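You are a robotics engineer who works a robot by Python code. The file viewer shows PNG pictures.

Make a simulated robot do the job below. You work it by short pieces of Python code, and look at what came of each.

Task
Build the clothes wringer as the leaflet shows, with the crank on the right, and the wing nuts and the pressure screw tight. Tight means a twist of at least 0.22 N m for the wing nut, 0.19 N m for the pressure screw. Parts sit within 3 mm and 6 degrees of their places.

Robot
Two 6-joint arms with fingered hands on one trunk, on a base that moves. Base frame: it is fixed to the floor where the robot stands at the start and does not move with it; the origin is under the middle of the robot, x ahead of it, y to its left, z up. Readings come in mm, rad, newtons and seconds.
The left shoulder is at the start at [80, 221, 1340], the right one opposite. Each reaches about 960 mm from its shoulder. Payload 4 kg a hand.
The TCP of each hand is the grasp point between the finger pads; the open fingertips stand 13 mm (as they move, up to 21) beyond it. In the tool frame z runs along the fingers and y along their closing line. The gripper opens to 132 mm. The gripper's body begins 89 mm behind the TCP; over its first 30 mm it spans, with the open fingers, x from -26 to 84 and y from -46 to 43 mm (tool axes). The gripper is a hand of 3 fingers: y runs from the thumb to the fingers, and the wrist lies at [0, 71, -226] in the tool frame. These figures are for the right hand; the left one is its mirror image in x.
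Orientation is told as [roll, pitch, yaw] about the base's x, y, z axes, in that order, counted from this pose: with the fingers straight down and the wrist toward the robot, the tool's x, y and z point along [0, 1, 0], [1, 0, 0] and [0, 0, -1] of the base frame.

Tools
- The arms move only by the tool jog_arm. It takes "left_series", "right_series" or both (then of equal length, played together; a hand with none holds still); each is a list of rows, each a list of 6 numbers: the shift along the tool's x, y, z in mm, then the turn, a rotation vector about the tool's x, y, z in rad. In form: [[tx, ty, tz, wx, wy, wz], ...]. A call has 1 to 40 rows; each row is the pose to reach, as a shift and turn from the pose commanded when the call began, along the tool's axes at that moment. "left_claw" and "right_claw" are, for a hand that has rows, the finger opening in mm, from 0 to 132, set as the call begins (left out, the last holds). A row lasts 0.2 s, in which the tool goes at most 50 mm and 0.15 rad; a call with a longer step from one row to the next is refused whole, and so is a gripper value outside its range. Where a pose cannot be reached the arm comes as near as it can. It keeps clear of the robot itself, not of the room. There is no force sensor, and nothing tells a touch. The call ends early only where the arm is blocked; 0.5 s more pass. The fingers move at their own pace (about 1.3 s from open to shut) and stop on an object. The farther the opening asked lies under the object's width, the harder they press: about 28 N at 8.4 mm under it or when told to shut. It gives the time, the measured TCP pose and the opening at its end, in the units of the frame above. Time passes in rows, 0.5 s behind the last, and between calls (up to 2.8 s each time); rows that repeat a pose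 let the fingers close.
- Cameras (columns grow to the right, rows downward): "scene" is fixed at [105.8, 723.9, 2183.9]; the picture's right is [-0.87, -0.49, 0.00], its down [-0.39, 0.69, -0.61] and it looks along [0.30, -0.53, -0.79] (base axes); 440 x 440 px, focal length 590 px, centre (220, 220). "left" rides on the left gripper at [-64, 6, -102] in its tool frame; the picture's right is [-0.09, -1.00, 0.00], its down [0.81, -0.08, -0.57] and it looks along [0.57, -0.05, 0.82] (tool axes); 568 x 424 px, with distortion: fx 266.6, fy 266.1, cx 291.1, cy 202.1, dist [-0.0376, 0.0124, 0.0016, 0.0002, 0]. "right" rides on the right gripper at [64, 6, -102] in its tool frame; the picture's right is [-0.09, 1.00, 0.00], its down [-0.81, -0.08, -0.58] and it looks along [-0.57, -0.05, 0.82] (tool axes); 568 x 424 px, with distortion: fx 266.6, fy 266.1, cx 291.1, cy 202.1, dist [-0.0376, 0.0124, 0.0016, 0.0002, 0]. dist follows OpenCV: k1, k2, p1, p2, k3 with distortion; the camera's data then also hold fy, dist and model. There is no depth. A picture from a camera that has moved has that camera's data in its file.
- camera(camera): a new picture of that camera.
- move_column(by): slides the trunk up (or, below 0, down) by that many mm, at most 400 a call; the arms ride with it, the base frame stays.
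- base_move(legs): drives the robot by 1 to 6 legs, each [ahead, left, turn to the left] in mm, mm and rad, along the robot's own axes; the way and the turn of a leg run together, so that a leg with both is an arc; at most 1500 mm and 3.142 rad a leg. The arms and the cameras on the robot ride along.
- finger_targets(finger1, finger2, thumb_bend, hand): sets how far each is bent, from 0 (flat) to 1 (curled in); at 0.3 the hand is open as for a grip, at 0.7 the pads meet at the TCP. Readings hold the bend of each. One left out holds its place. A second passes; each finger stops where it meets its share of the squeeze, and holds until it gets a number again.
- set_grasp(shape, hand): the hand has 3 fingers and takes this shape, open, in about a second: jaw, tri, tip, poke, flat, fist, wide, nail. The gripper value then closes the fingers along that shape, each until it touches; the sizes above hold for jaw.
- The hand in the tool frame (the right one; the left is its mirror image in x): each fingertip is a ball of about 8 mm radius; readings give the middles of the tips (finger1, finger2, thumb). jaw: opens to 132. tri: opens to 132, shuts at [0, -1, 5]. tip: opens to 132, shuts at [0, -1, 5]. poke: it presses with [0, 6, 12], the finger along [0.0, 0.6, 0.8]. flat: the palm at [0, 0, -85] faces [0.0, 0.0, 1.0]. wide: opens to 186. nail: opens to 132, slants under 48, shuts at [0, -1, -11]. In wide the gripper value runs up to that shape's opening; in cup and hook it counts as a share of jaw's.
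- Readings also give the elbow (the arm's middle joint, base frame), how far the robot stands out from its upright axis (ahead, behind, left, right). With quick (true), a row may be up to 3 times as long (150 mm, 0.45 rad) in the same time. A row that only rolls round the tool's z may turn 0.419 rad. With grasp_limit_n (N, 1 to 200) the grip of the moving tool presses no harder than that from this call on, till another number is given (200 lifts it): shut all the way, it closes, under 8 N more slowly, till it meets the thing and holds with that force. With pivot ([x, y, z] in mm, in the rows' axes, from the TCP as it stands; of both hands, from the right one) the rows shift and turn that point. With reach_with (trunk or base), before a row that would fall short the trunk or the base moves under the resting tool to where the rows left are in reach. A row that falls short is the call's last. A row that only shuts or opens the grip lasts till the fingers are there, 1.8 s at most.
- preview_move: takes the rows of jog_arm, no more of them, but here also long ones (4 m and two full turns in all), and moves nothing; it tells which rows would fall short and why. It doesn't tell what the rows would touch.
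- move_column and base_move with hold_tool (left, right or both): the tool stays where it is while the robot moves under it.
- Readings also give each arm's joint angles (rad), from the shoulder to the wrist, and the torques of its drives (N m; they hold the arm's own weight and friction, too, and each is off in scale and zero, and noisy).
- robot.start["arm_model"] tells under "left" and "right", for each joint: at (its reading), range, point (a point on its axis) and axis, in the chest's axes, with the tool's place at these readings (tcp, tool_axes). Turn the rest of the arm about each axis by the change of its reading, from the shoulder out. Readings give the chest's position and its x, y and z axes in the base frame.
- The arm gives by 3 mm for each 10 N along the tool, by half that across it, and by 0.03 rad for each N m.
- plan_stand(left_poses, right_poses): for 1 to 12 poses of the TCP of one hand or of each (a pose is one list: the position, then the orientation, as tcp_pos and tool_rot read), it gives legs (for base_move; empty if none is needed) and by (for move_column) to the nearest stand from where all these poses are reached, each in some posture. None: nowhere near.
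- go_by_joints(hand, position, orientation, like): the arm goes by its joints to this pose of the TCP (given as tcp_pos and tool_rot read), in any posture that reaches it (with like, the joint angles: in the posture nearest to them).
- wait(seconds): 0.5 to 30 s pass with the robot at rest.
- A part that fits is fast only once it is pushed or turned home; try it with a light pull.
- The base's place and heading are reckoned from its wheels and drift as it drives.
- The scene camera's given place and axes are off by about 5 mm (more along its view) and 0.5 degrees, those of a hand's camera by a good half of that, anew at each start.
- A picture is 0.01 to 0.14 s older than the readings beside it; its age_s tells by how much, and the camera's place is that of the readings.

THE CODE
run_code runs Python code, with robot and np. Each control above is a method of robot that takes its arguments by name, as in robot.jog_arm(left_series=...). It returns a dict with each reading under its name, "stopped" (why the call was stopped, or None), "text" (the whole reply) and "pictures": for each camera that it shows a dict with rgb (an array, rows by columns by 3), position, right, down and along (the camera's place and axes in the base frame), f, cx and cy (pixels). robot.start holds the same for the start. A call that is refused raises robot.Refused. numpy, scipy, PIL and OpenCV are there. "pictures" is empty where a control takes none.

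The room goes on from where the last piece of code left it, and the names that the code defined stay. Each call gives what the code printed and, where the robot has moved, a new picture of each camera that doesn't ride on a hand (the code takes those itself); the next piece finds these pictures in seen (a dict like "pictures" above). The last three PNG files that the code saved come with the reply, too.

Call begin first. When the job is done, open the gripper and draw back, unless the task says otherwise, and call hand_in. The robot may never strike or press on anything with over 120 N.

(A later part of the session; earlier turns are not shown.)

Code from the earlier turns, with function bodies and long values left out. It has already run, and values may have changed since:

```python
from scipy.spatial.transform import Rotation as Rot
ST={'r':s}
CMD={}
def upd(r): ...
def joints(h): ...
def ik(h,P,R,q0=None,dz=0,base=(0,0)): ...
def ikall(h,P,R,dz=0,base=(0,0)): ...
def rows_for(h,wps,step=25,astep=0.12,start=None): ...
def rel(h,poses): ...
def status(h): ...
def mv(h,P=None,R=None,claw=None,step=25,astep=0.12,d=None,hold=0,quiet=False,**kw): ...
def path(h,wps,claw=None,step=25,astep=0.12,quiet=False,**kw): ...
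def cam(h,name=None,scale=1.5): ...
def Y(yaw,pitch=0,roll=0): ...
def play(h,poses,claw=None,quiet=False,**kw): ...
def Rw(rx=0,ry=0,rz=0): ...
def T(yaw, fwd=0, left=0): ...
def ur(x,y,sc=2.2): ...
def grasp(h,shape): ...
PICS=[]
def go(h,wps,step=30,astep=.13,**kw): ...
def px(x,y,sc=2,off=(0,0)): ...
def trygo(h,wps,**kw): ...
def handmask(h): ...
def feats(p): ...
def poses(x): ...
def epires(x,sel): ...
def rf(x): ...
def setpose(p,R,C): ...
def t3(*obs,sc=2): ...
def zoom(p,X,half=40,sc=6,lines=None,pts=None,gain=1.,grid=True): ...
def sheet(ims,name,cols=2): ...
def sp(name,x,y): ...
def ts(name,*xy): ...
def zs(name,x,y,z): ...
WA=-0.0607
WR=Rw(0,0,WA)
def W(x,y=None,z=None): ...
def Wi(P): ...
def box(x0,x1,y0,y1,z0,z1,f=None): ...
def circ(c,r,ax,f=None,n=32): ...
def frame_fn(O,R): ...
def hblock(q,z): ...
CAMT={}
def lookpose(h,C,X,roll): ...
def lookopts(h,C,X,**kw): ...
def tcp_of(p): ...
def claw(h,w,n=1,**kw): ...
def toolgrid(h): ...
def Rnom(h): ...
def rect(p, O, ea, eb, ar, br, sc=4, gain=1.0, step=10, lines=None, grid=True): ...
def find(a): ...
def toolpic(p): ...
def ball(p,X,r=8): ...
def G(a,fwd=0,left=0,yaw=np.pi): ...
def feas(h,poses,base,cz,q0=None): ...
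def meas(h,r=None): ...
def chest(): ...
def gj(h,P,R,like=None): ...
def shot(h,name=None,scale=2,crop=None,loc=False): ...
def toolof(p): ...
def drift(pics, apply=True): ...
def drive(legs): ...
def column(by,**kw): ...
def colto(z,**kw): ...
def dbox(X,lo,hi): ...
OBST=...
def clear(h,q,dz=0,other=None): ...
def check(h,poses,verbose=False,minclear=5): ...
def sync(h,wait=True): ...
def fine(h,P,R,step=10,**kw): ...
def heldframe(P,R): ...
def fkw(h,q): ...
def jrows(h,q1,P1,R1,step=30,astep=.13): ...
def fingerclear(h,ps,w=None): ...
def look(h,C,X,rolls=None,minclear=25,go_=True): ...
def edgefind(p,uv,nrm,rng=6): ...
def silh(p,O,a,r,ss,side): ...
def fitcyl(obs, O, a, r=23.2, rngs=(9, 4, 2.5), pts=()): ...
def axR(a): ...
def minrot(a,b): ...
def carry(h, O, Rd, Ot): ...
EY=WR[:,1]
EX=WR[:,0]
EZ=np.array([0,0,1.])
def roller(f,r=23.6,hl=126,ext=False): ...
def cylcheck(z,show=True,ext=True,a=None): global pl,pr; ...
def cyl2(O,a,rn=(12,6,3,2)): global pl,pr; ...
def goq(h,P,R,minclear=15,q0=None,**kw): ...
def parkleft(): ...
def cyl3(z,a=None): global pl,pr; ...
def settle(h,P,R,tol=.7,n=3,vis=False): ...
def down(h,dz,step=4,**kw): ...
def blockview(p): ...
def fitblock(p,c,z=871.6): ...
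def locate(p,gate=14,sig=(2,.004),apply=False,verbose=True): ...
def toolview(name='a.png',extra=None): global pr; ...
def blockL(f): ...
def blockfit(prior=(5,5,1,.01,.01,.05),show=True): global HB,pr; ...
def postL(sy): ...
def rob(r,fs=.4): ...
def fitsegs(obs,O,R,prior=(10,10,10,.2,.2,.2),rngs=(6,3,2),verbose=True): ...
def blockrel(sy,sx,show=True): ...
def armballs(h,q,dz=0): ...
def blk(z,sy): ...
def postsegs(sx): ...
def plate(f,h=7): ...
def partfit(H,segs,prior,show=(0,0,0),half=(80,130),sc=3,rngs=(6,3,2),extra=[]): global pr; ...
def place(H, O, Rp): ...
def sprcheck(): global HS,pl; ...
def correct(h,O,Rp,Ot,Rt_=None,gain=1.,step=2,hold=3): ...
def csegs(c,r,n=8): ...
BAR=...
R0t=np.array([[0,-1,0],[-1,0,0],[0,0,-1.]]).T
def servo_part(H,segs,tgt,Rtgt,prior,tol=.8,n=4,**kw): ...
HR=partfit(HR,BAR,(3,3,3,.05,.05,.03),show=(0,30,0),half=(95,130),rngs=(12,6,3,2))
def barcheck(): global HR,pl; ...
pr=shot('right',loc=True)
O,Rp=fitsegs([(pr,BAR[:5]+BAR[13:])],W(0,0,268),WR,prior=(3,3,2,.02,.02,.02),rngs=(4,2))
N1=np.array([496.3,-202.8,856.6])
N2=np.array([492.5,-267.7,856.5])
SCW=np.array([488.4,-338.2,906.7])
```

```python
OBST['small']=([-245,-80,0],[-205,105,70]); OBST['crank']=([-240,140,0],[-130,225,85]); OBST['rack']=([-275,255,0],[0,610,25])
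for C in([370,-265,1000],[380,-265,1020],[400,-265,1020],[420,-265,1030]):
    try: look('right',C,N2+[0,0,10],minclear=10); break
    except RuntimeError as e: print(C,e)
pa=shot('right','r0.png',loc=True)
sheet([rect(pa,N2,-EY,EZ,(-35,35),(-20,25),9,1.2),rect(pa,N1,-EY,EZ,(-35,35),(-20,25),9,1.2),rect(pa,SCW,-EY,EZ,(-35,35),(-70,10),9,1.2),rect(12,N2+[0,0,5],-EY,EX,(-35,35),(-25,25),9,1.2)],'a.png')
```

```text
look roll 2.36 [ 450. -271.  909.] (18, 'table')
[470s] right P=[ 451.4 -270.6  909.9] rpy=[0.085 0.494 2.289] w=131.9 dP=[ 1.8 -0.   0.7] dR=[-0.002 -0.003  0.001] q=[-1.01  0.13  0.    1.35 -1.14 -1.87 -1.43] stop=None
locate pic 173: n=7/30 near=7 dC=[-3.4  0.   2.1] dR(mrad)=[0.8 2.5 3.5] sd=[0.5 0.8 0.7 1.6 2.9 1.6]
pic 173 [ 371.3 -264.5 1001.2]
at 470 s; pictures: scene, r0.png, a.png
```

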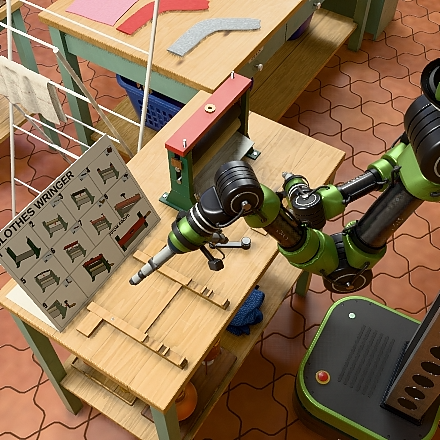

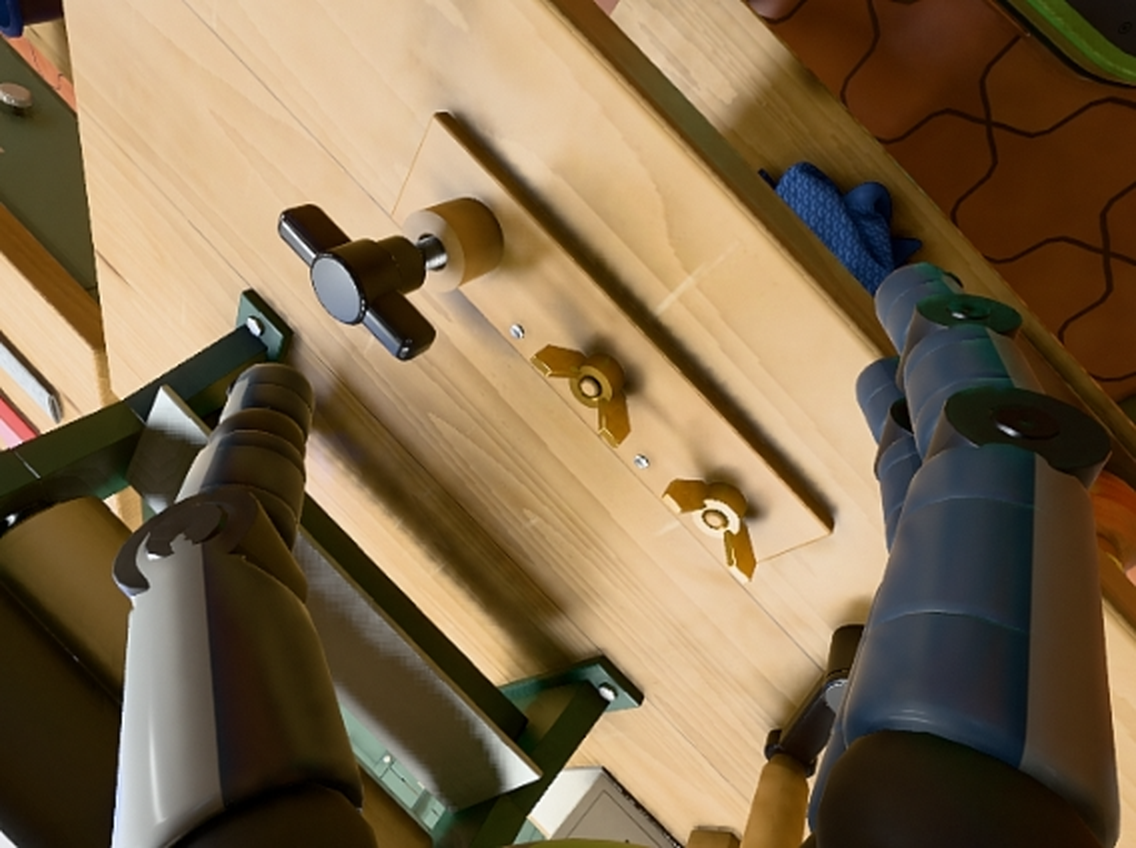

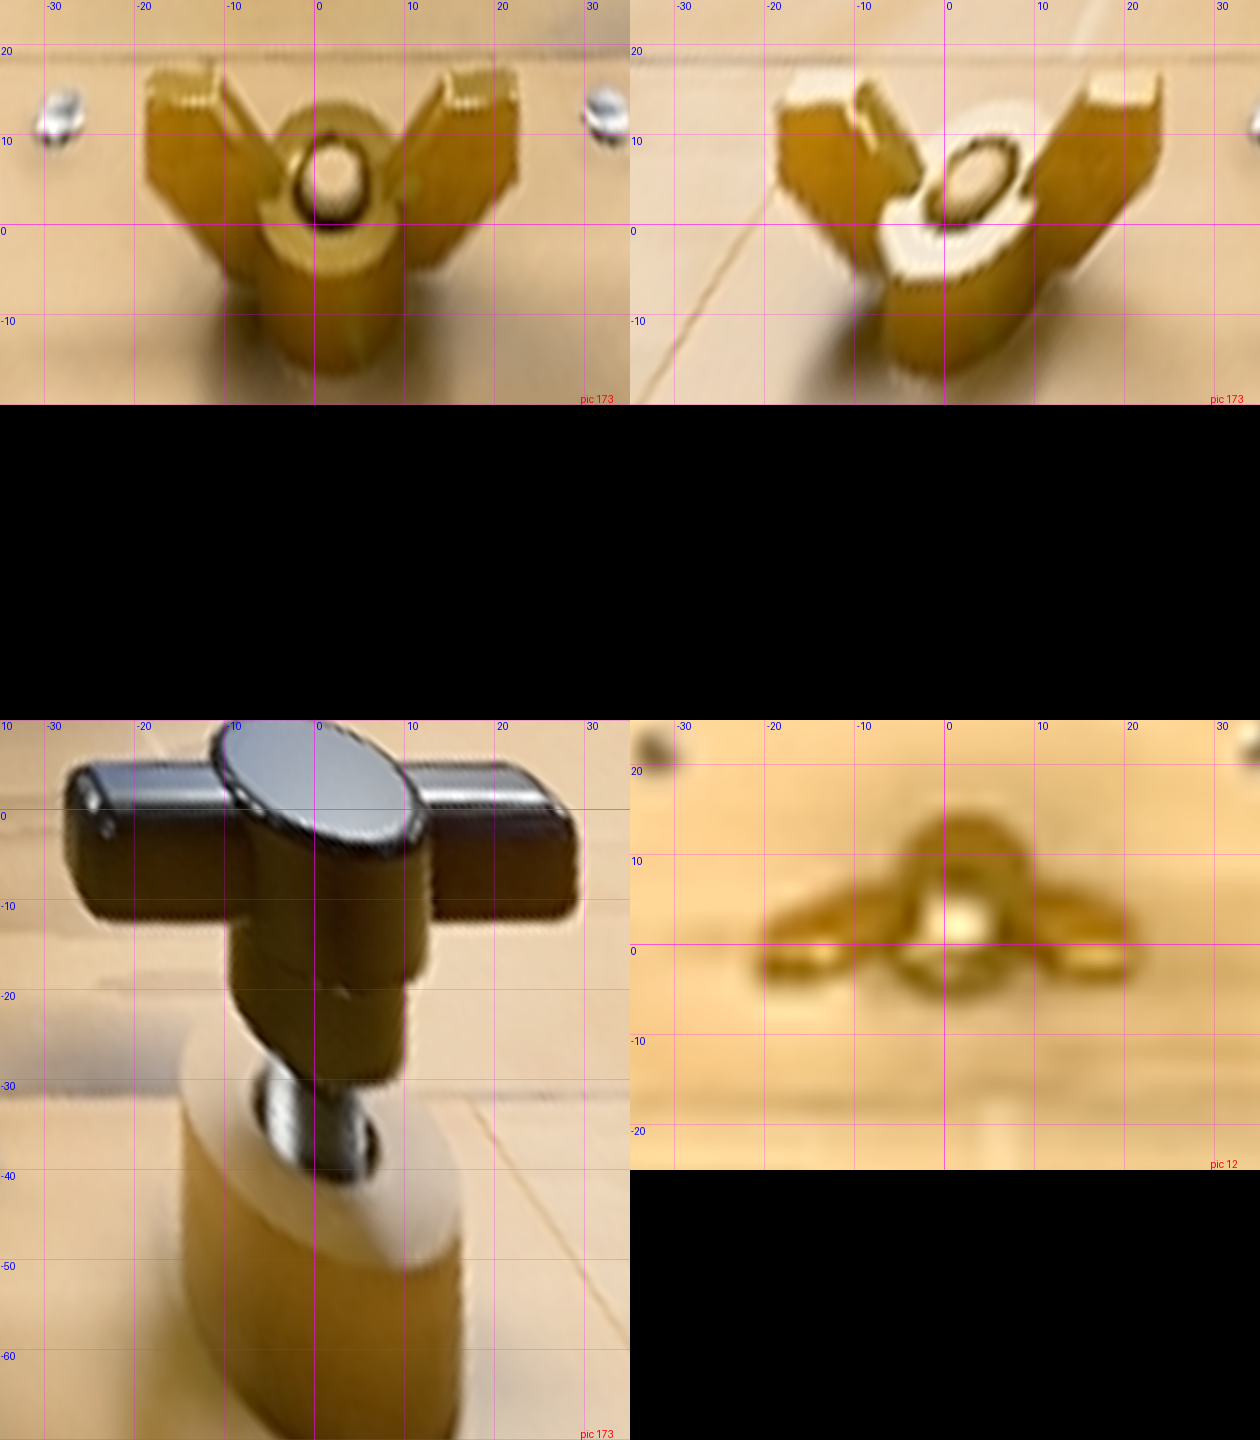

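```python
go('right',[([440,-270,980],Y(2.6))])
Rg=G(WA); N2=np.array([492.5,-268.,858.]); N1=np.array([496.4,-203.,858.])
go('right',[(N2+[0,0,70],Rg),(N2+[0,0,28],Rg)],step=15,claw=32); upd(robot.wait(seconds=.6))
def nutmodel(ro=8.2,ri=4.2,hw=11,t=1.8,r1=12.8,r2=20.8):
    S=csegs((0,0,0),ro,12); S=[s_ for s_ in S if abs((s_[0][0]+s_[1][0])/2)>3]
    S+=csegs((0,0,0),ri,8)
    for sy in(-1,1):
        S+=[((sx*t,sy*r1,hw),(sx*t,sy*r2,hw)) for sx in(-1,1)]+[((-t,sy*r2,hw),(t,sy*r2,hw))]
    S+=[((sx*t,7,0.5),(sx*t,r1,hw)) for sx in(-1,1)]
    return S
NUT=nutmodel()
pr=shot('right',loc=True); pn=pr; Pt,Rt=toolof(pr); HN=(Rt.T@(N2-Pt),Rt.T@WR)
f=frame_fn(N2,WR); f1=frame_fn(N1,WR)
sheet([zoom(pr,N2+[0,0,3],(30,50),9,[f(s_) for s_ in NUT]),zoom(pr,N2+[0,0,3],(30,50),9,gain=1.2),zoom(pr,N1+[0,0,3],(30,50),9,[f1(s_) for s_ in NUT])],'a.png',3)
```

```text
[472s] right P=[ 441.5 -271.7  979.7] rpy=[-0.006  0.004  2.597] w=131.9 dP=[ 1.5 -1.7 -0.3] dR=[ 0.003 -0.007  0.   ] q=[-0.79 -0.05  0.    1.94 -0.68 -1.66 -1.95] stop=None
[474s] right P=[ 492.5 -266.3  883.7] rpy=[0.002 0.    3.078] w=30.8 dP=[ 0.   1.7 -2.3] dR=[-0.002  0.     0.   ] q=[-0.66 -0.02  0.    1.64 -0.5  -1.1  -2.31] stop=None
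locate pic 174: n=13/45 near=6 dC=[-1.1 -0.1  0.3] dR(mrad)=[-0.8 -1.5  1.9] sd=[0.3 0.3 0.4 1.3 1.8 1.1]
pic 174 [ 482.4 -330.5  985.8]
at 475 s; pictures: scene, a.png
```

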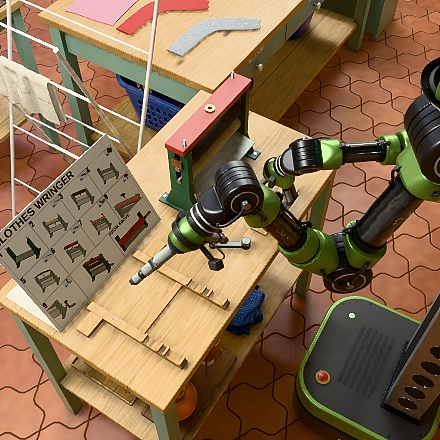

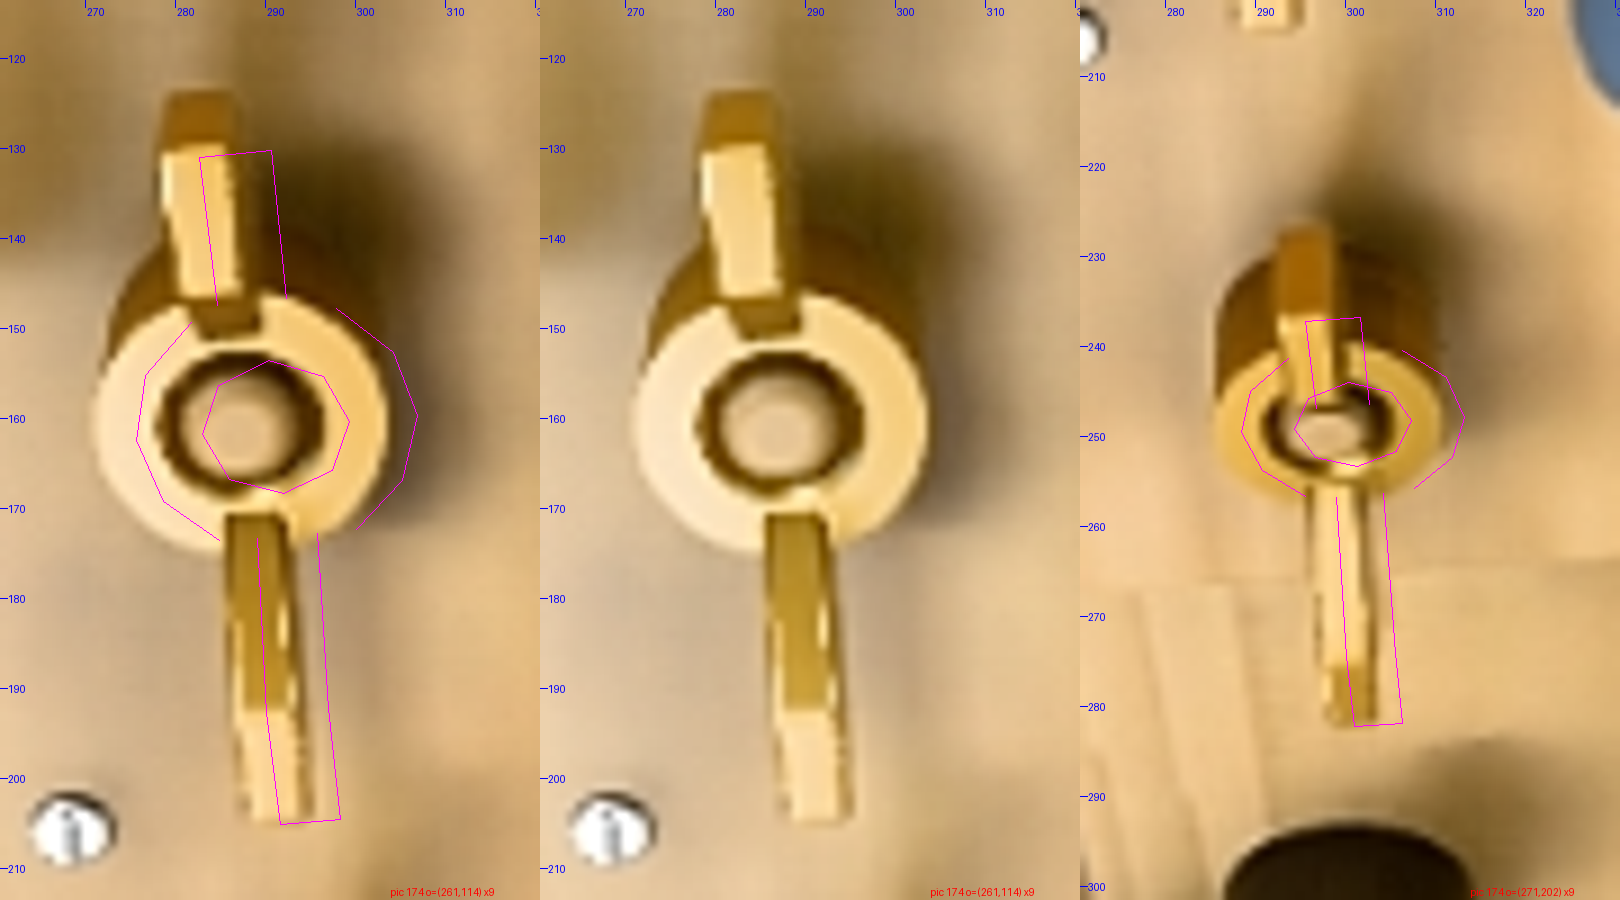

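```python
NUT=nutmodel(8.6,4.9,11,2.0)
HN=(HN[0]+[0,-2,0],HN[1])
kwN=dict(show=(0,0,3),half=(65,65),sc=5,rngs=(4,2.5,1.5))
HN=partfit(HN,NUT,(3,3,.3,.003,.003,.03),**kwN)
tgtN=np.array([0,2.8,3.3])
HN=servo_part(HN,NUT,tgtN,R0t,(3,3,.5,.003,.003,.03),tol=.7,**kwN)
```

```text
pic 175 [ 482.4 -330.5  985.8]
fit: shift [ 0.  -0.4  0. ] turn [ 0.    -0.     0.024] med res 0.25
in tool [ 2.7 -1.  26.4] axes x,y [-0.027 -1.    -0.002] [-1.     0.027  0.002]
pic 176 [ 487.1 -335.5  964.8]
fit: shift [-0.2  0.2 -0.2] turn [-0.     0.    -0.003] med res 0.26
in tool [-0.3  3.   3.5] axes x,y [ 0.003 -1.    -0.002] [-1.    -0.003  0.002]
[477s] right P=[ 497.1 -270.6  863.9] rpy=[0.    0.001 3.1  ] w=32.0 dP=[0.9 0.2 1. ] dR=[-0.    -0.001 -0.005] q=[-0.64 -0.02  0.    1.57 -0.49 -1.03 -2.32] stop=None
at 477 s; pictures: scene, a.png
```

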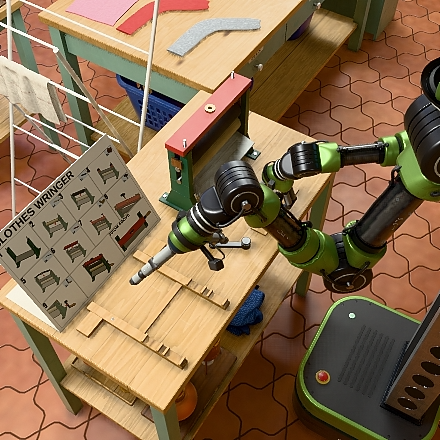

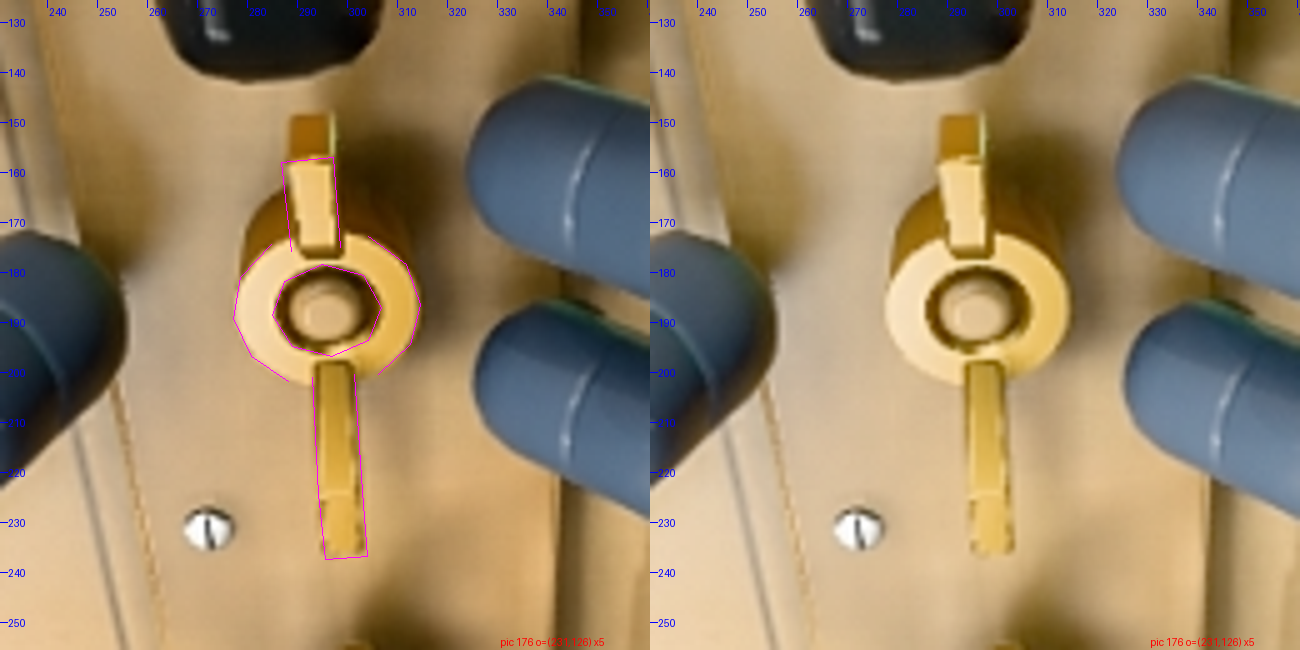

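```python
def nutfit(H,ztop,prior=(3,3,.5,.003,.003,.03),**kw):
    # slide the guess along the view ray to the height that the readings give
    p=shot('right'); z=(toolof(p)[0][2]+meas('right')[0][2])/2-ztop; c=CAMT['right'][0]; O=c+(H[0]-c)*(z-c[2])/(H[0][2]-c[2]); print('z by readings',round(z,1))
    return partfit((O,H[1]),NUT,prior,**{**kwN,**kw})
HN=nutfit(HN,858,prior=(3,3,3,.003,.003,.03))
for i in range(3):
    e=HN[0]-tgtN
    if np.linalg.norm(e)<.8: break
    mv('right',d=CMD['right'][1]@e*.85,step=1.5,hold=3,quiet=True); HN=nutfit((HN[0]-e*.85,HN[1]),858,prior=(3,3,1,.003,.003,.03))
status('right')
```

```text
pic 177 [ 487.1 -335.5  964.8]
z by readings 5.7
pic 178 [ 487.1 -335.5  964.8]
fit: shift [-0.  -0.4  0.6] turn [-0.     0.     0.002] med res 0.25
in tool [-1.2  3.   5.1] axes x,y [ 0.001 -1.    -0.002] [-1.    -0.001  0.002]
pic 179 [ 486.7 -334.2  964. ]
z by readings 5.0
pic 180 [ 486.7 -334.2  964. ]
fit: shift [ 0.2 -1.2  1. ] turn [0.    0.    0.003] med res 0.32
in tool [0.2 2.6 4. ] axes x,y [-0.002 -1.    -0.002] [-1.     0.002  0.002]
[478s] right P=[ 496.8 -268.5  863.4] rpy=[0.002 0.    3.1  ] w=32.0 dP=[0.8 1.3 2. ] dR=[-0.002  0.    -0.005] q=[-0.64 -0.02  0.    1.56 -0.5  -1.03 -2.31] stop=None
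at 478 s; pictures: scene, a.png
```

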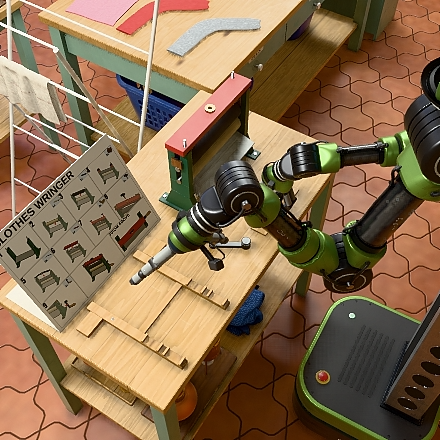

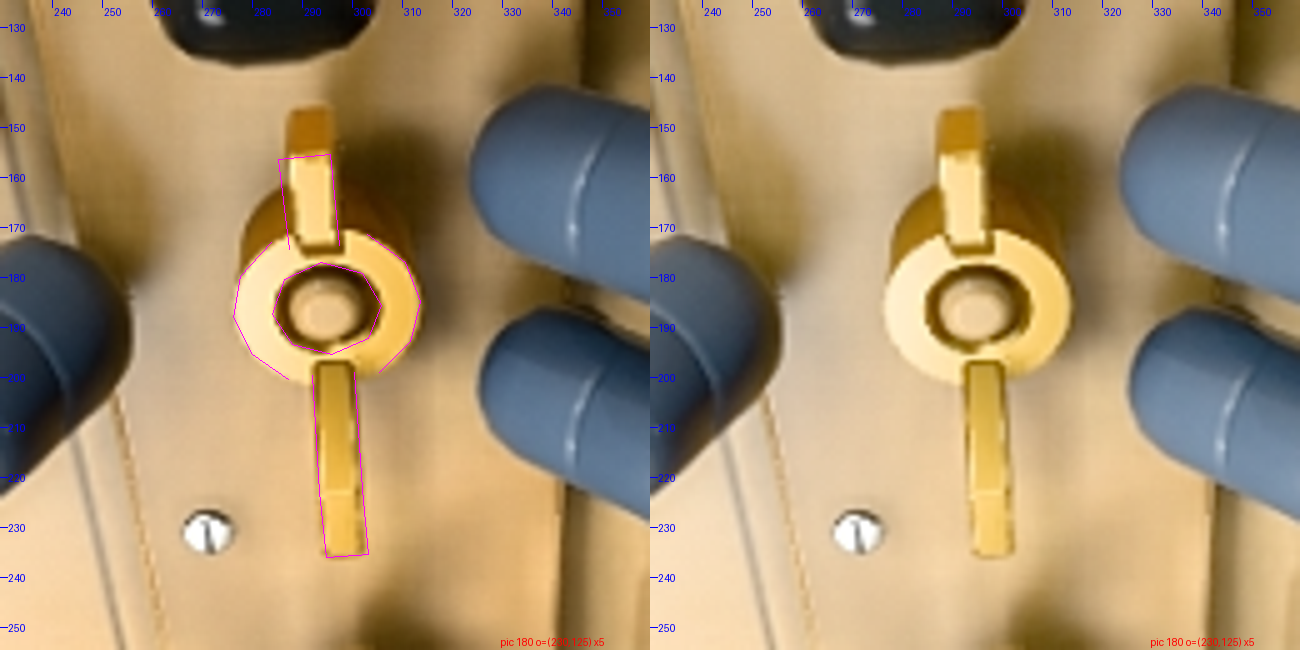

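```python
claw('right',0,grasp_limit_n=5); upd(robot.wait(seconds=.8)); print(ST['r']['right_width'],ST['r']['right_fingertips'])
HN=partfit(HN,NUT,(3,3,1,.05,.05,.1),**kwN)
down('right',-18,2); print(ST['r']['right_width'],ST['r']['right_fingertips'])
HN=partfit(HN,NUT,(3,3,1,.1,.1,.1),**kwN)
```

```text
claw 0 -> 13.7 [[11.6, 12.4, 6.5], [-11.8, 11.6, 5.5], [0.2, -20.5, 4.3]] [0.68, 0.68, 0.63]
12.1 [[11.9, 10.2, 5.1], [-12.2, 8.8, 4.5], [-0.2, -15.4, 3.3]]
pic 181 [ 485.9 -334.   964.1]
fit: shift [ 1.2 -0.9 -0.1] turn [ 0.009 -0.193 -0.008] med res 0.41
in tool [1.  1.4 4.1] axes x,y [ 0.006 -0.981 -0.194] [-1.    -0.004 -0.008]
[483s] right P=[ 498.2 -269.4  878.3] rpy=[-0.001  0.003  3.1  ] w=6.8 dP=[ 2.2  0.4 -1.1] dR=[ 0.001 -0.003 -0.005] q=[-0.64 -0.02  0.    1.61 -0.48 -1.06 -2.34] stop=None
6.8 [[11.8, 4.7, 3.4], [-12.7, 4.1, 4.2], [0.3, -12.1, 1.6]]
pic 182 [ 487.6 -334.2  979.8]
fit: shift [ 0.3 -0.4 -0.1] turn [-0.013 -0.065 -0.032] med res 0.23
in tool [1.4 1.1 4.2] axes x,y [ 0.038 -0.966 -0.257] [-0.999 -0.038 -0.002]
at 483 s; pictures: scene, a.png
```

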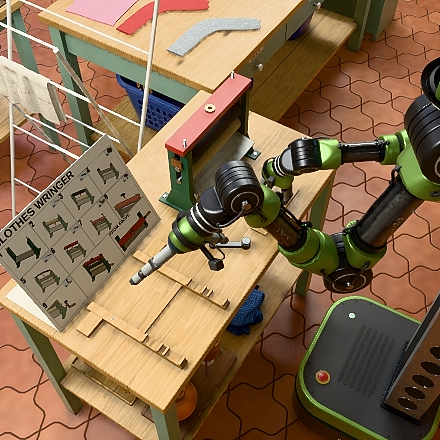

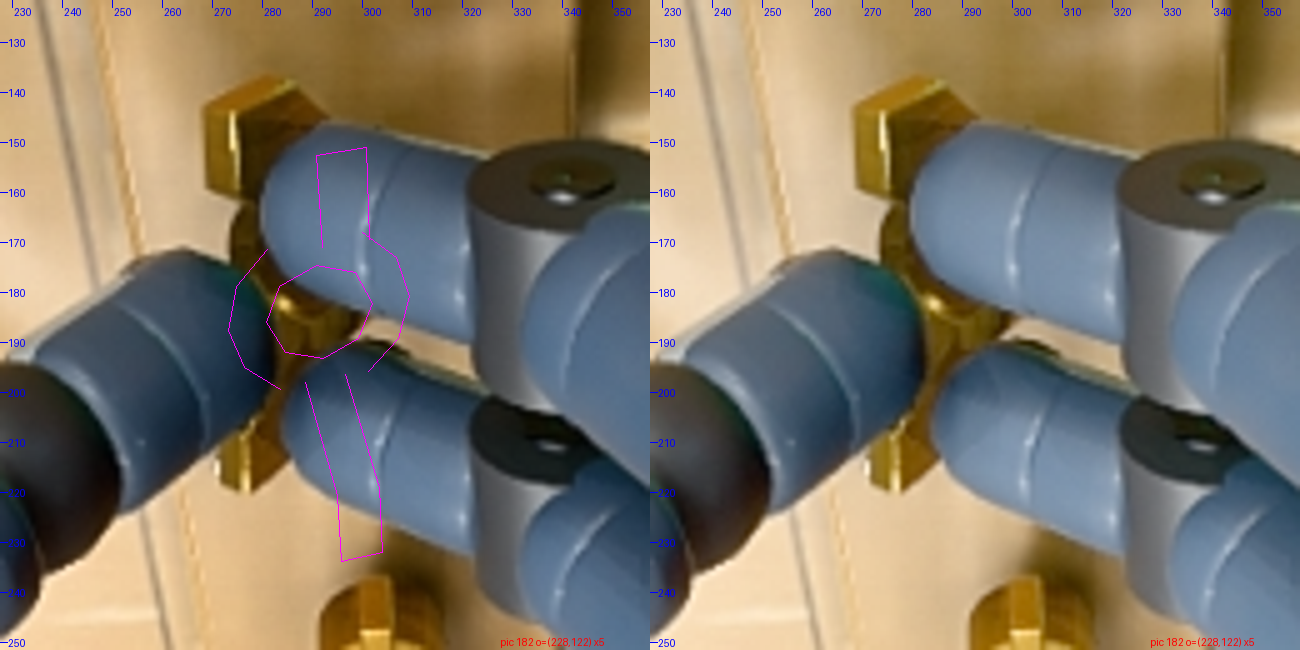

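```python
for C in([470,-40,1000],[450,-40,1020],[430,-60,1020],[450,-20,1050]):
    try: look('left',C,N2+[0,0,10],minclear=12); break
    except RuntimeError as e: print(C,e)
pl=shot('left','l0.png',loc=True)
sheet([rect(pl,N2,-EX,EZ,(-50,50),(-40,60),7,1.3),zoom(PICS[181],N2,40,8)],'a.png')
```

```text
[470, -40, 1000] no look pose
[450, -40, 1020] no look pose
look roll -2.88 [ 459. -155.  946.] (26, 'crank')
[486s] left P=[ 461.9 -154.9  945.7] rpy=[ 0.308  0.243 -3.092] w=185.3 dP=[3.1 0.4 0.1] dR=[ 0.007 -0.003  0.   ] q=[-0.21 -0.45  0.    2.08  0.04 -0.64 -2.83] stop=None
locate pic 183: n=8/32 near=2 dC=[-1.7  0.6  0.2] dR(mrad)=[-1.9  0.3  1. ] sd=[0.5 0.6 0.5 1.8 1.5 1.5]
pic 183 [ 432.3  -59.7 1020.1]
at 486 s; pictures: scene, l0.png, a.png
```

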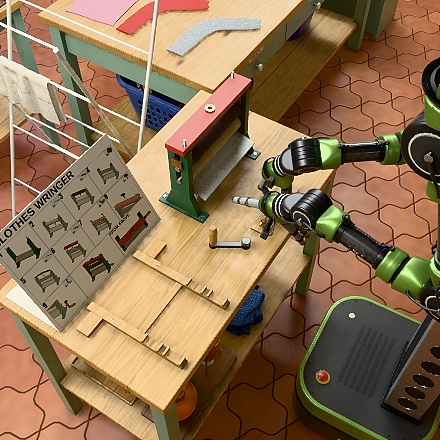

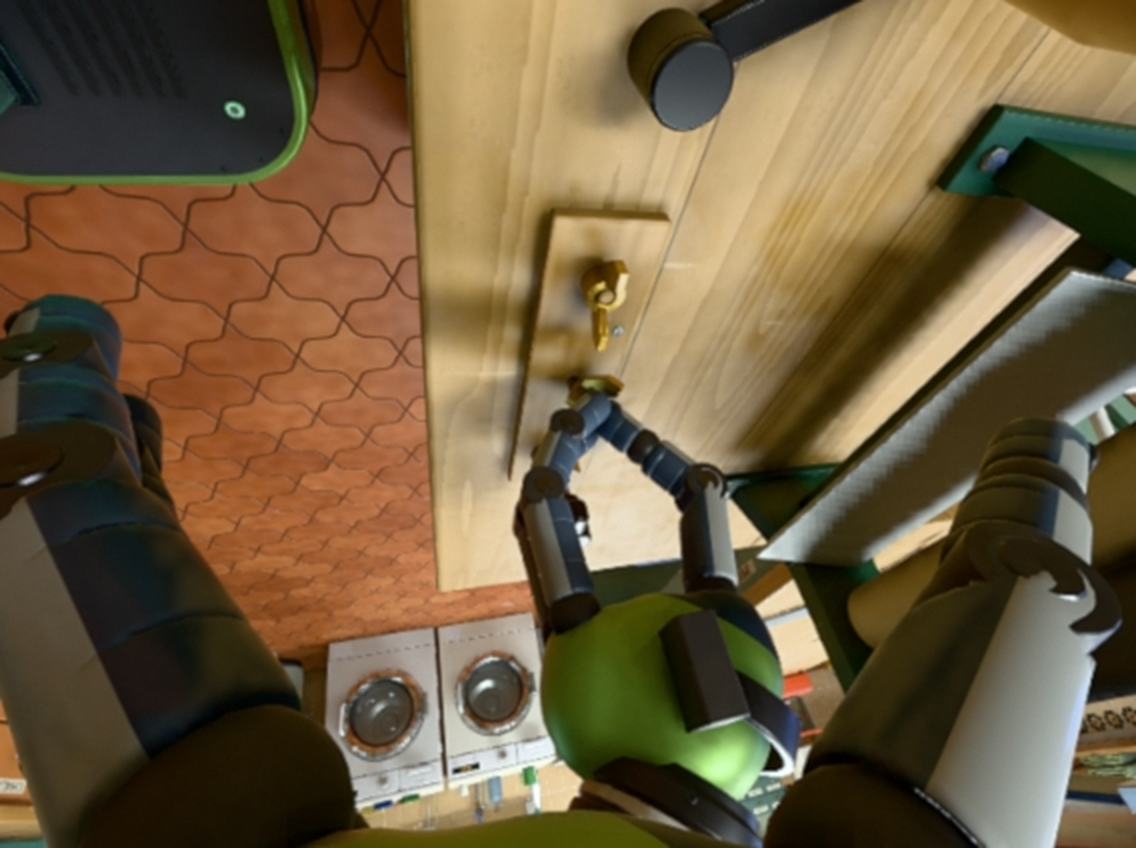

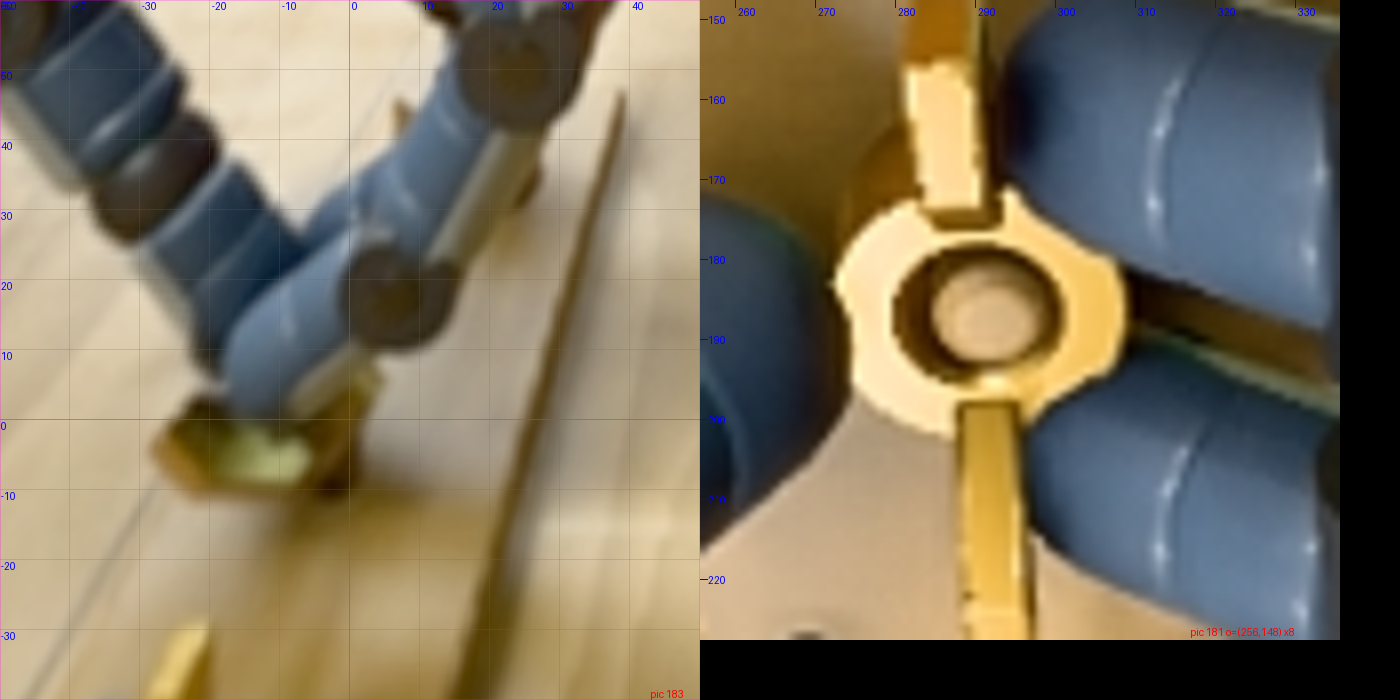

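```python
print('plate corners'); t3((16,579,131),(14,520,351),(173,392,213)); t3((16,693,184),(14,586,385),(173,438,112)); t3((183,552,214),(173,826,531),(2,405,322),(16,520,540))
down('right',-30,3); print(ST['r']['right_width'],ST['r']['right_fingertips'])
pr=shot('right'); pl=shot('left'); Pt,Rt=toolof(pr)
sheet([zoom(pr,Pt+Rt@[0,0,8],50,6,gain=1.3),zoom(pl,Pt+Rt@[0,0,8],30,10,gain=1.3)],'a.png')
```

```text
plate corners
[ 511.8 -375.4  845.1] [[0.3, -2.0], [-0.3, 0.8], [0.9, 0.0]]
[ 463.9 -371.6  845.5] [[-0.8, -0.5], [0.5, 0.3], [0.1, 0.1]]
[ 475.4 -173.5  846.9] [[0.7, 1.4], [4.1, 1.4], [0.2, 0.4], [-0.4, -1.4]]
[489s] right P=[ 497.3 -270.3  908.8] rpy=[-0.001  0.003  3.1  ] w=0.2 dP=[ 1.2 -0.5 -0.6] dR=[ 0.001 -0.003 -0.005] q=[-0.64 -0.03  0.    1.71 -0.46 -1.14 -2.38] stop=None
0.2 [[11.9, 0.7, 4.2], [-12.1, 1.3, 3.3], [0.7, -9.0, 2.8]]
pic 184 [ 485.7 -335.  1009.2]
pic 185 [ 433.3  -61.4 1019.9]
at 489 s; pictures: scene, a.png
```

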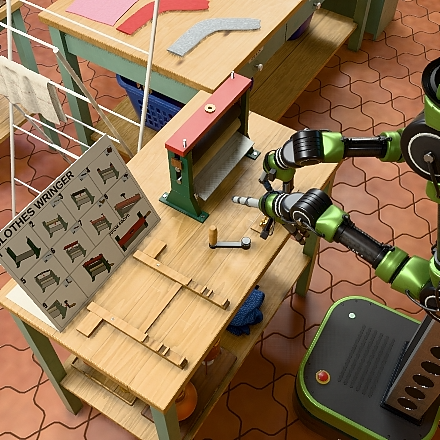

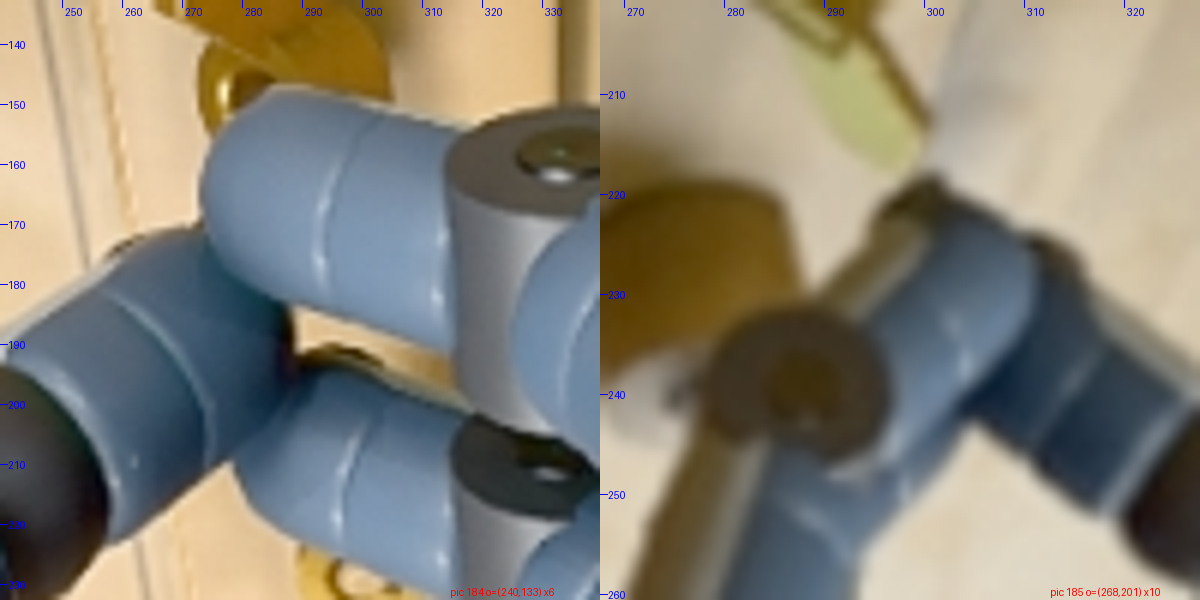

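```python
go('right',[(CMD['right'][0]+[0,10,5],None)],claw=90); upd(robot.wait(seconds=.5))
pr=shot('right',loc=True); pl=shot('left',loc=True)
sheet([zoom(pr,N2,50,6,gain=1.3),zoom(pl,N2,30,10,gain=1.3)],'a.png')
```

```text
[490s] right P=[ 495.7 -259.4  914. ] rpy=[-0.001  0.003  3.1  ] w=89.7 dP=[-0.3  0.5 -0.4] dR=[ 0.001 -0.003 -0.005] q=[-0.66 -0.01  0.    1.7  -0.47 -1.17 -2.37] stop=None
locate pic 186: n=39/85 near=16 dC=[-0.8  0.   1.4] dR(mrad)=[1.4 1.  2.1] sd=[0.2 0.2 0.3 0.7 1.1 0.6]
pic 186 [ 486.  -322.8 1015.6]
locate pic 187: n=11/30 near=4 dC=[-1.   0.6 -0.1] dR(mrad)=[1.1 3.4 0.5] sd=[0.5 0.6 0.5 1.7 1.4 1.6]
pic 187 [ 433.3  -61.3 1019.9]
at 491 s; pictures: scene, a.png
```

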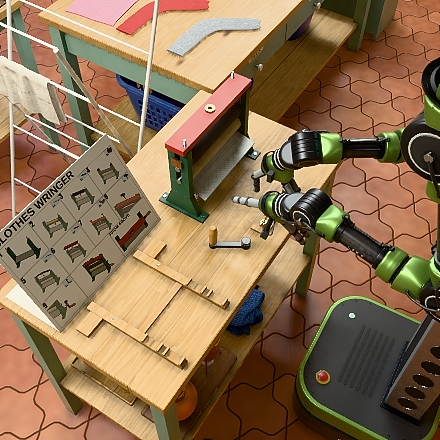

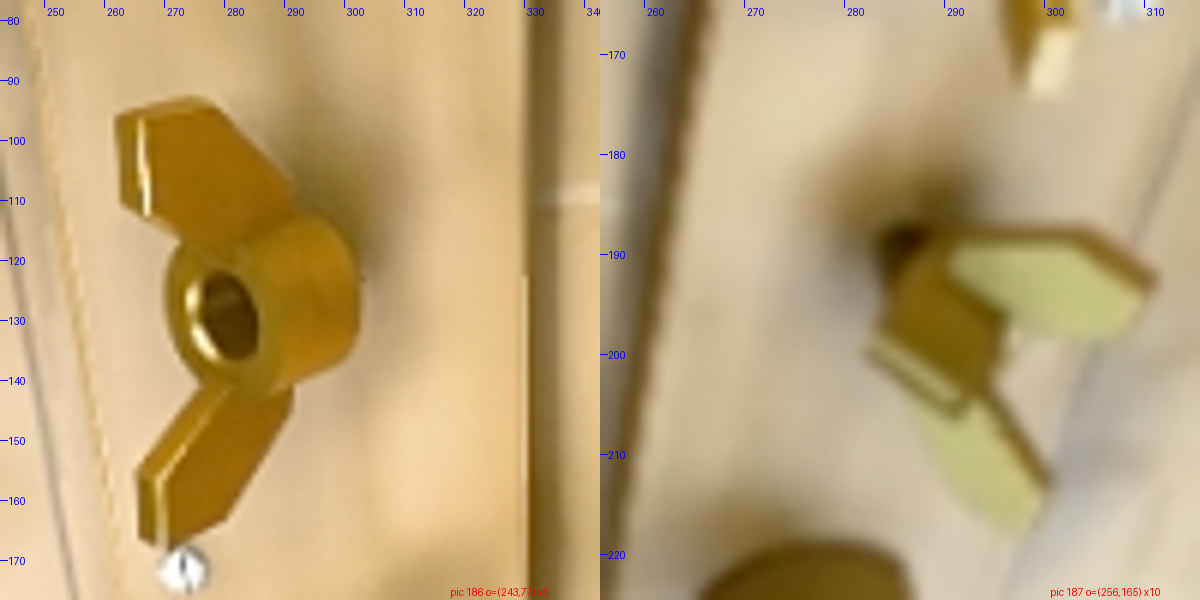

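```python
wa=ts('a.png',(127,118),(1047,488)); wb=ts('a.png',(150,541),(1153,281)); hc=ts('a.png',(225,316),(985,338))
def nutlines(f):
    L=[circ((0,0,0),8.6,2,f),circ((0,0,0),4.9,2,f),circ((0,0,-11),8.6,2,f)]
    for sy in(-1,1):
        for sx in(-2,2): L.append(f([(sx,sy*7,0),(sx,sy*12.8,11),(sx,sy*20.8,11),(sx,sy*20.8,2),(sx,sy*11,-9),(sx,sy*8.4,-9)]))
    return L
def nutfrom(wa,wb,hc):
    y=(wb-wa)/np.linalg.norm(wb-wa); z=(wa+wb)/2-hc; z-=y*(z@y); z/=np.linalg.norm(z); return np.array([np.cross(y,z),y,z]).T
Rn2=nutfrom(wa,wb,hc); print(Rn2,np.linalg.norm((wa+wb)/2-hc))
PEG=[circ((0,0,z),3.2,2,frame_fn([492.6,-268,846],np.eye(3))) for z in(0,10.5)]
L_=nutlines(frame_fn(hc,Rn2))+PEG
sheet([zoom(pr,N2,50,6,L_,gain=1.3),zoom(pl,N2,30,10,L_,gain=1.3)],'a.png')
```

```text
[ 507.4 -289.7  867.5] [[-3.2, 1.4], [-1.8, 0.1]]
[ 511.3 -250.1  871.7] [[-1.1, 0.5], [-0.8, -0.0]]
[ 500.4 -269.1  862.4] [[-0.2, 0.1], [-0.1, 0.0]]
[[ 0.63   0.096  0.771]
 [ 0.022  0.99  -0.141]
 [-0.776  0.106  0.621]] 11.512489740741664
at 491 s; pictures: a.png
```

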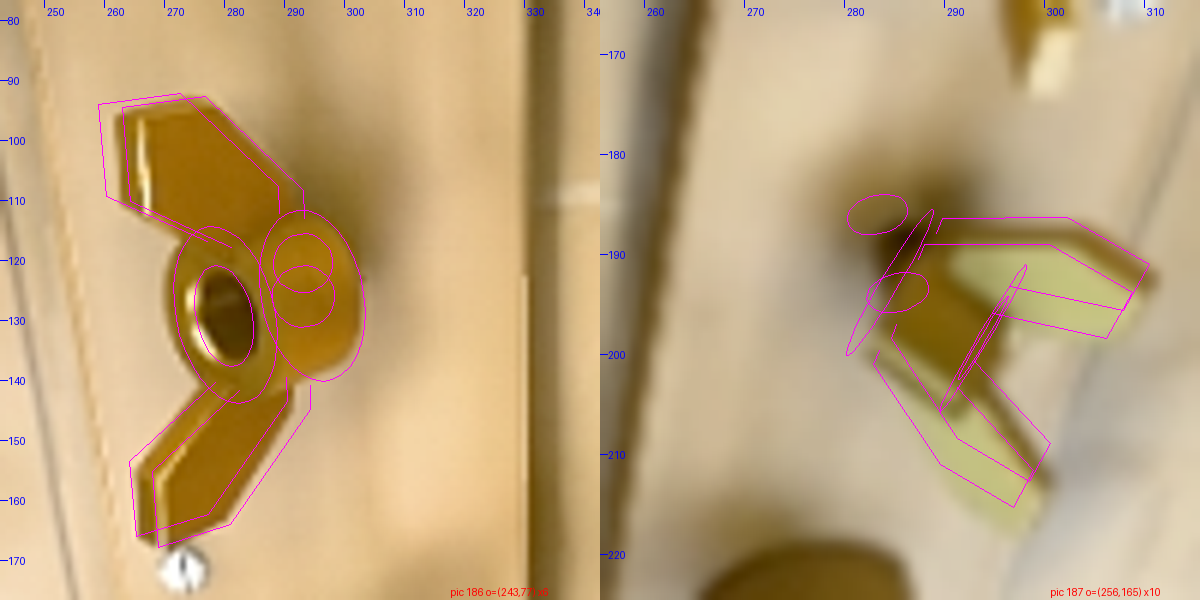

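```python
go('left',[(CMD['left'][0]+[0,60,100],None)])
goq('left',[500,200,1150],T(-2.0,0.3,0))
go('right',[([520,-250,940],G(WA))],claw=30)
colto(1585)
yn=np.radians(-5.5)
for z in(900,920,940):
    for x in(540,570):
        print(z,x,feas('right',[([x,-240,z],Y(a)) for a in(2.5,2,1.5,1,.5,0,yn)]+[([497,-269,z],Y(yn)),([490,-269,860],Y(yn))],(0,0),1585))
```

```text
IK fail at 1 of 4 [ 459. -125.  996.] [-0.07 -0.46  0.    2.22  0.19 -0.8  -3.  ] 0.004
Traceback (most recent call last):
  File "code108", line 2, in <module>
    go('left',[(CMD['left'][0]+[0,60,100],None)])
    ~~^^^^^^^^^^^^^^^^^^^^^^^^^^^^^^^^^^^^^^^^^^^
  File "code11", line 11, in go
    if not check(h,ps): raise RuntimeError('unreachable')
                        ^^^^^^^^^^^^^^^^^^^^^^^^^^^^^^^^^
RuntimeError: unreachable
at 491 s; pictures: none, as the robot has not moved
```

```python
go('left',[(CMD['left'][0]+[10,10,70],Rw(0,0,.3)@CMD['left'][1])])
goq('left',[500,200,1150],T(-2.0,0.3,0))
go('right',[([520,-250,940],G(WA))],claw=30)
colto(1585)
yn=np.radians(-5.5)
for z in(900,920,940):
    for x in(540,570):
        print(z,x,feas('right',[([x,-240,z],Y(a)) for a in(2.5,2,1.5,1,.5,0,yn)]+[([497,-269,z],Y(yn)),([490,-269,860],Y(yn))],(0,0),1585))
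```

```text
[492s] left P=[ 470.  -146.  1013.4] rpy=[ 0.312  0.236 -2.784] w=185.3 dP=[ 1.1 -0.8 -2.2] dR=[0.002 0.004 0.007] q=[-0.35 -0.42  0.    2.26 -0.43 -0.94 -2.27] stop=None
[496s] left P=[ 501.3  199.8 1149.4] rpy=[ 0.276  0.125 -1.982] w=185.3 dP=[ 1.3 -0.2 -0.6] dR=[ 0.001 -0.002  0.004] q=[ 0.58  0.08  0.    2.29 -0.22 -1.53 -2.57] stop=None
[497s] right P=[ 519.4 -248.1  938.7] rpy=[0.    0.    3.083] w=39.9 dP=[-0.6  1.9 -1.3] dR=[0.    0.    0.005] q=[-0.65  0.06  0.    1.7  -0.46 -1.23 -2.39] stop=None
None [43.8, -270.5, 1585.5] [-838.0, 2.0]
900 540 ['0.75/1.1', '0.48/0.9', '0.31/0.7', '0.26/0.4', '0.18/0.2', 'X', 'X', 'X', 'X']
900 570 ['0.81/1.0', '0.55/0.7', '0.31/0.3', 'X', 'X', 'X', 'X', 'X', 'X']
920 540 ['0.70/1.2', '0.42/1.0', '0.22/0.8', '0.12/0.6', '0.11/0.6', '0.14/0.7', '0.15/0.7', '0.03/1.0', '0.25/0.7']
920 570 ['0.75/1.1', '0.49/0.9', '0.32/0.6', 'X', 'X', 'X', '0.10/0.1', 'X', 'X']
940 540 ['0.65/1.3', '0.37/1.1', '0.15/0.9', '0.03/0.8', '0.00/0.7', '0.05/0.8', '0.07/0.8', 'X', '0.25/0.7']
940 570 ['0.70/1.2', '0.43/1.0', '0.23/0.8', '0.15/0.5', '0.15/0.4', '0.15/0.5', '0.16/0.6', 'X', '0.25/0.7']
at 499 s; pictures: scene
```

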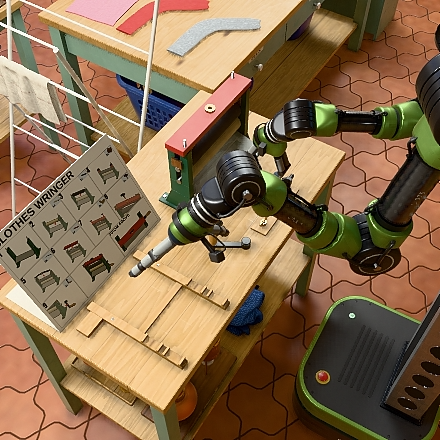

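```python
go('right',[([540,-240,960],Y(2.5)),([540,-240,922],Y(1.7)),([540,-240,922],Y(.8)),([540,-240,922],Y(yn))],step=15)
go('right',[([492,-268.5,900],Y(yn))],claw=60,step=10)
settle('right',[491,-268.8,900],Y(yn),tol=.7)
down('right',36,4); settle('right',[491,-268.8,862.5],Y(yn),tol=.7)
pr=shot('right'); sheet([zoom(pr,N2,(90,60),5,gain=1.2)],'a.png',1)
```

```text
[505s] right P=[ 540.  -240.2  923.7] rpy=[ 0.003  0.001 -0.104] w=28.6 dP=[-0.  -0.2  1.7] dR=[ 0.003  0.001 -0.005] q=[-0.46  0.52  0.    0.78  0.38 -1.89  0.57] stop=None
[507s] right P=[ 489.9 -268.9  900.2] rpy=[ 0.003  0.001 -0.104] w=58.9 dP=[-2.1 -0.4  0.2] dR=[ 0.003  0.001 -0.005] q=[-0.46  0.33  0.    1.01  0.38 -1.93  0.58] stop=None
settle 2 [ 0.7 -1.   0.2] [ 0.006  0.001 -0.002]
[513s] right P=[ 490.8 -268.6  865.3] rpy=[ 0.005 -0.003 -0.094] w=58.9 dP=[-1.4  0.3  0.5] dR=[ 0.003 -0.001 -0.003] q=[-0.46  0.39  0.    0.81  0.36 -1.8   0.52] stop=None
settle 2 [ 0.6  1.1 -0.2] [-0.002  0.002  0.004]
pic 188 [ 505.  -204.1  963.4]
at 517 s; pictures: scene, a.png
```

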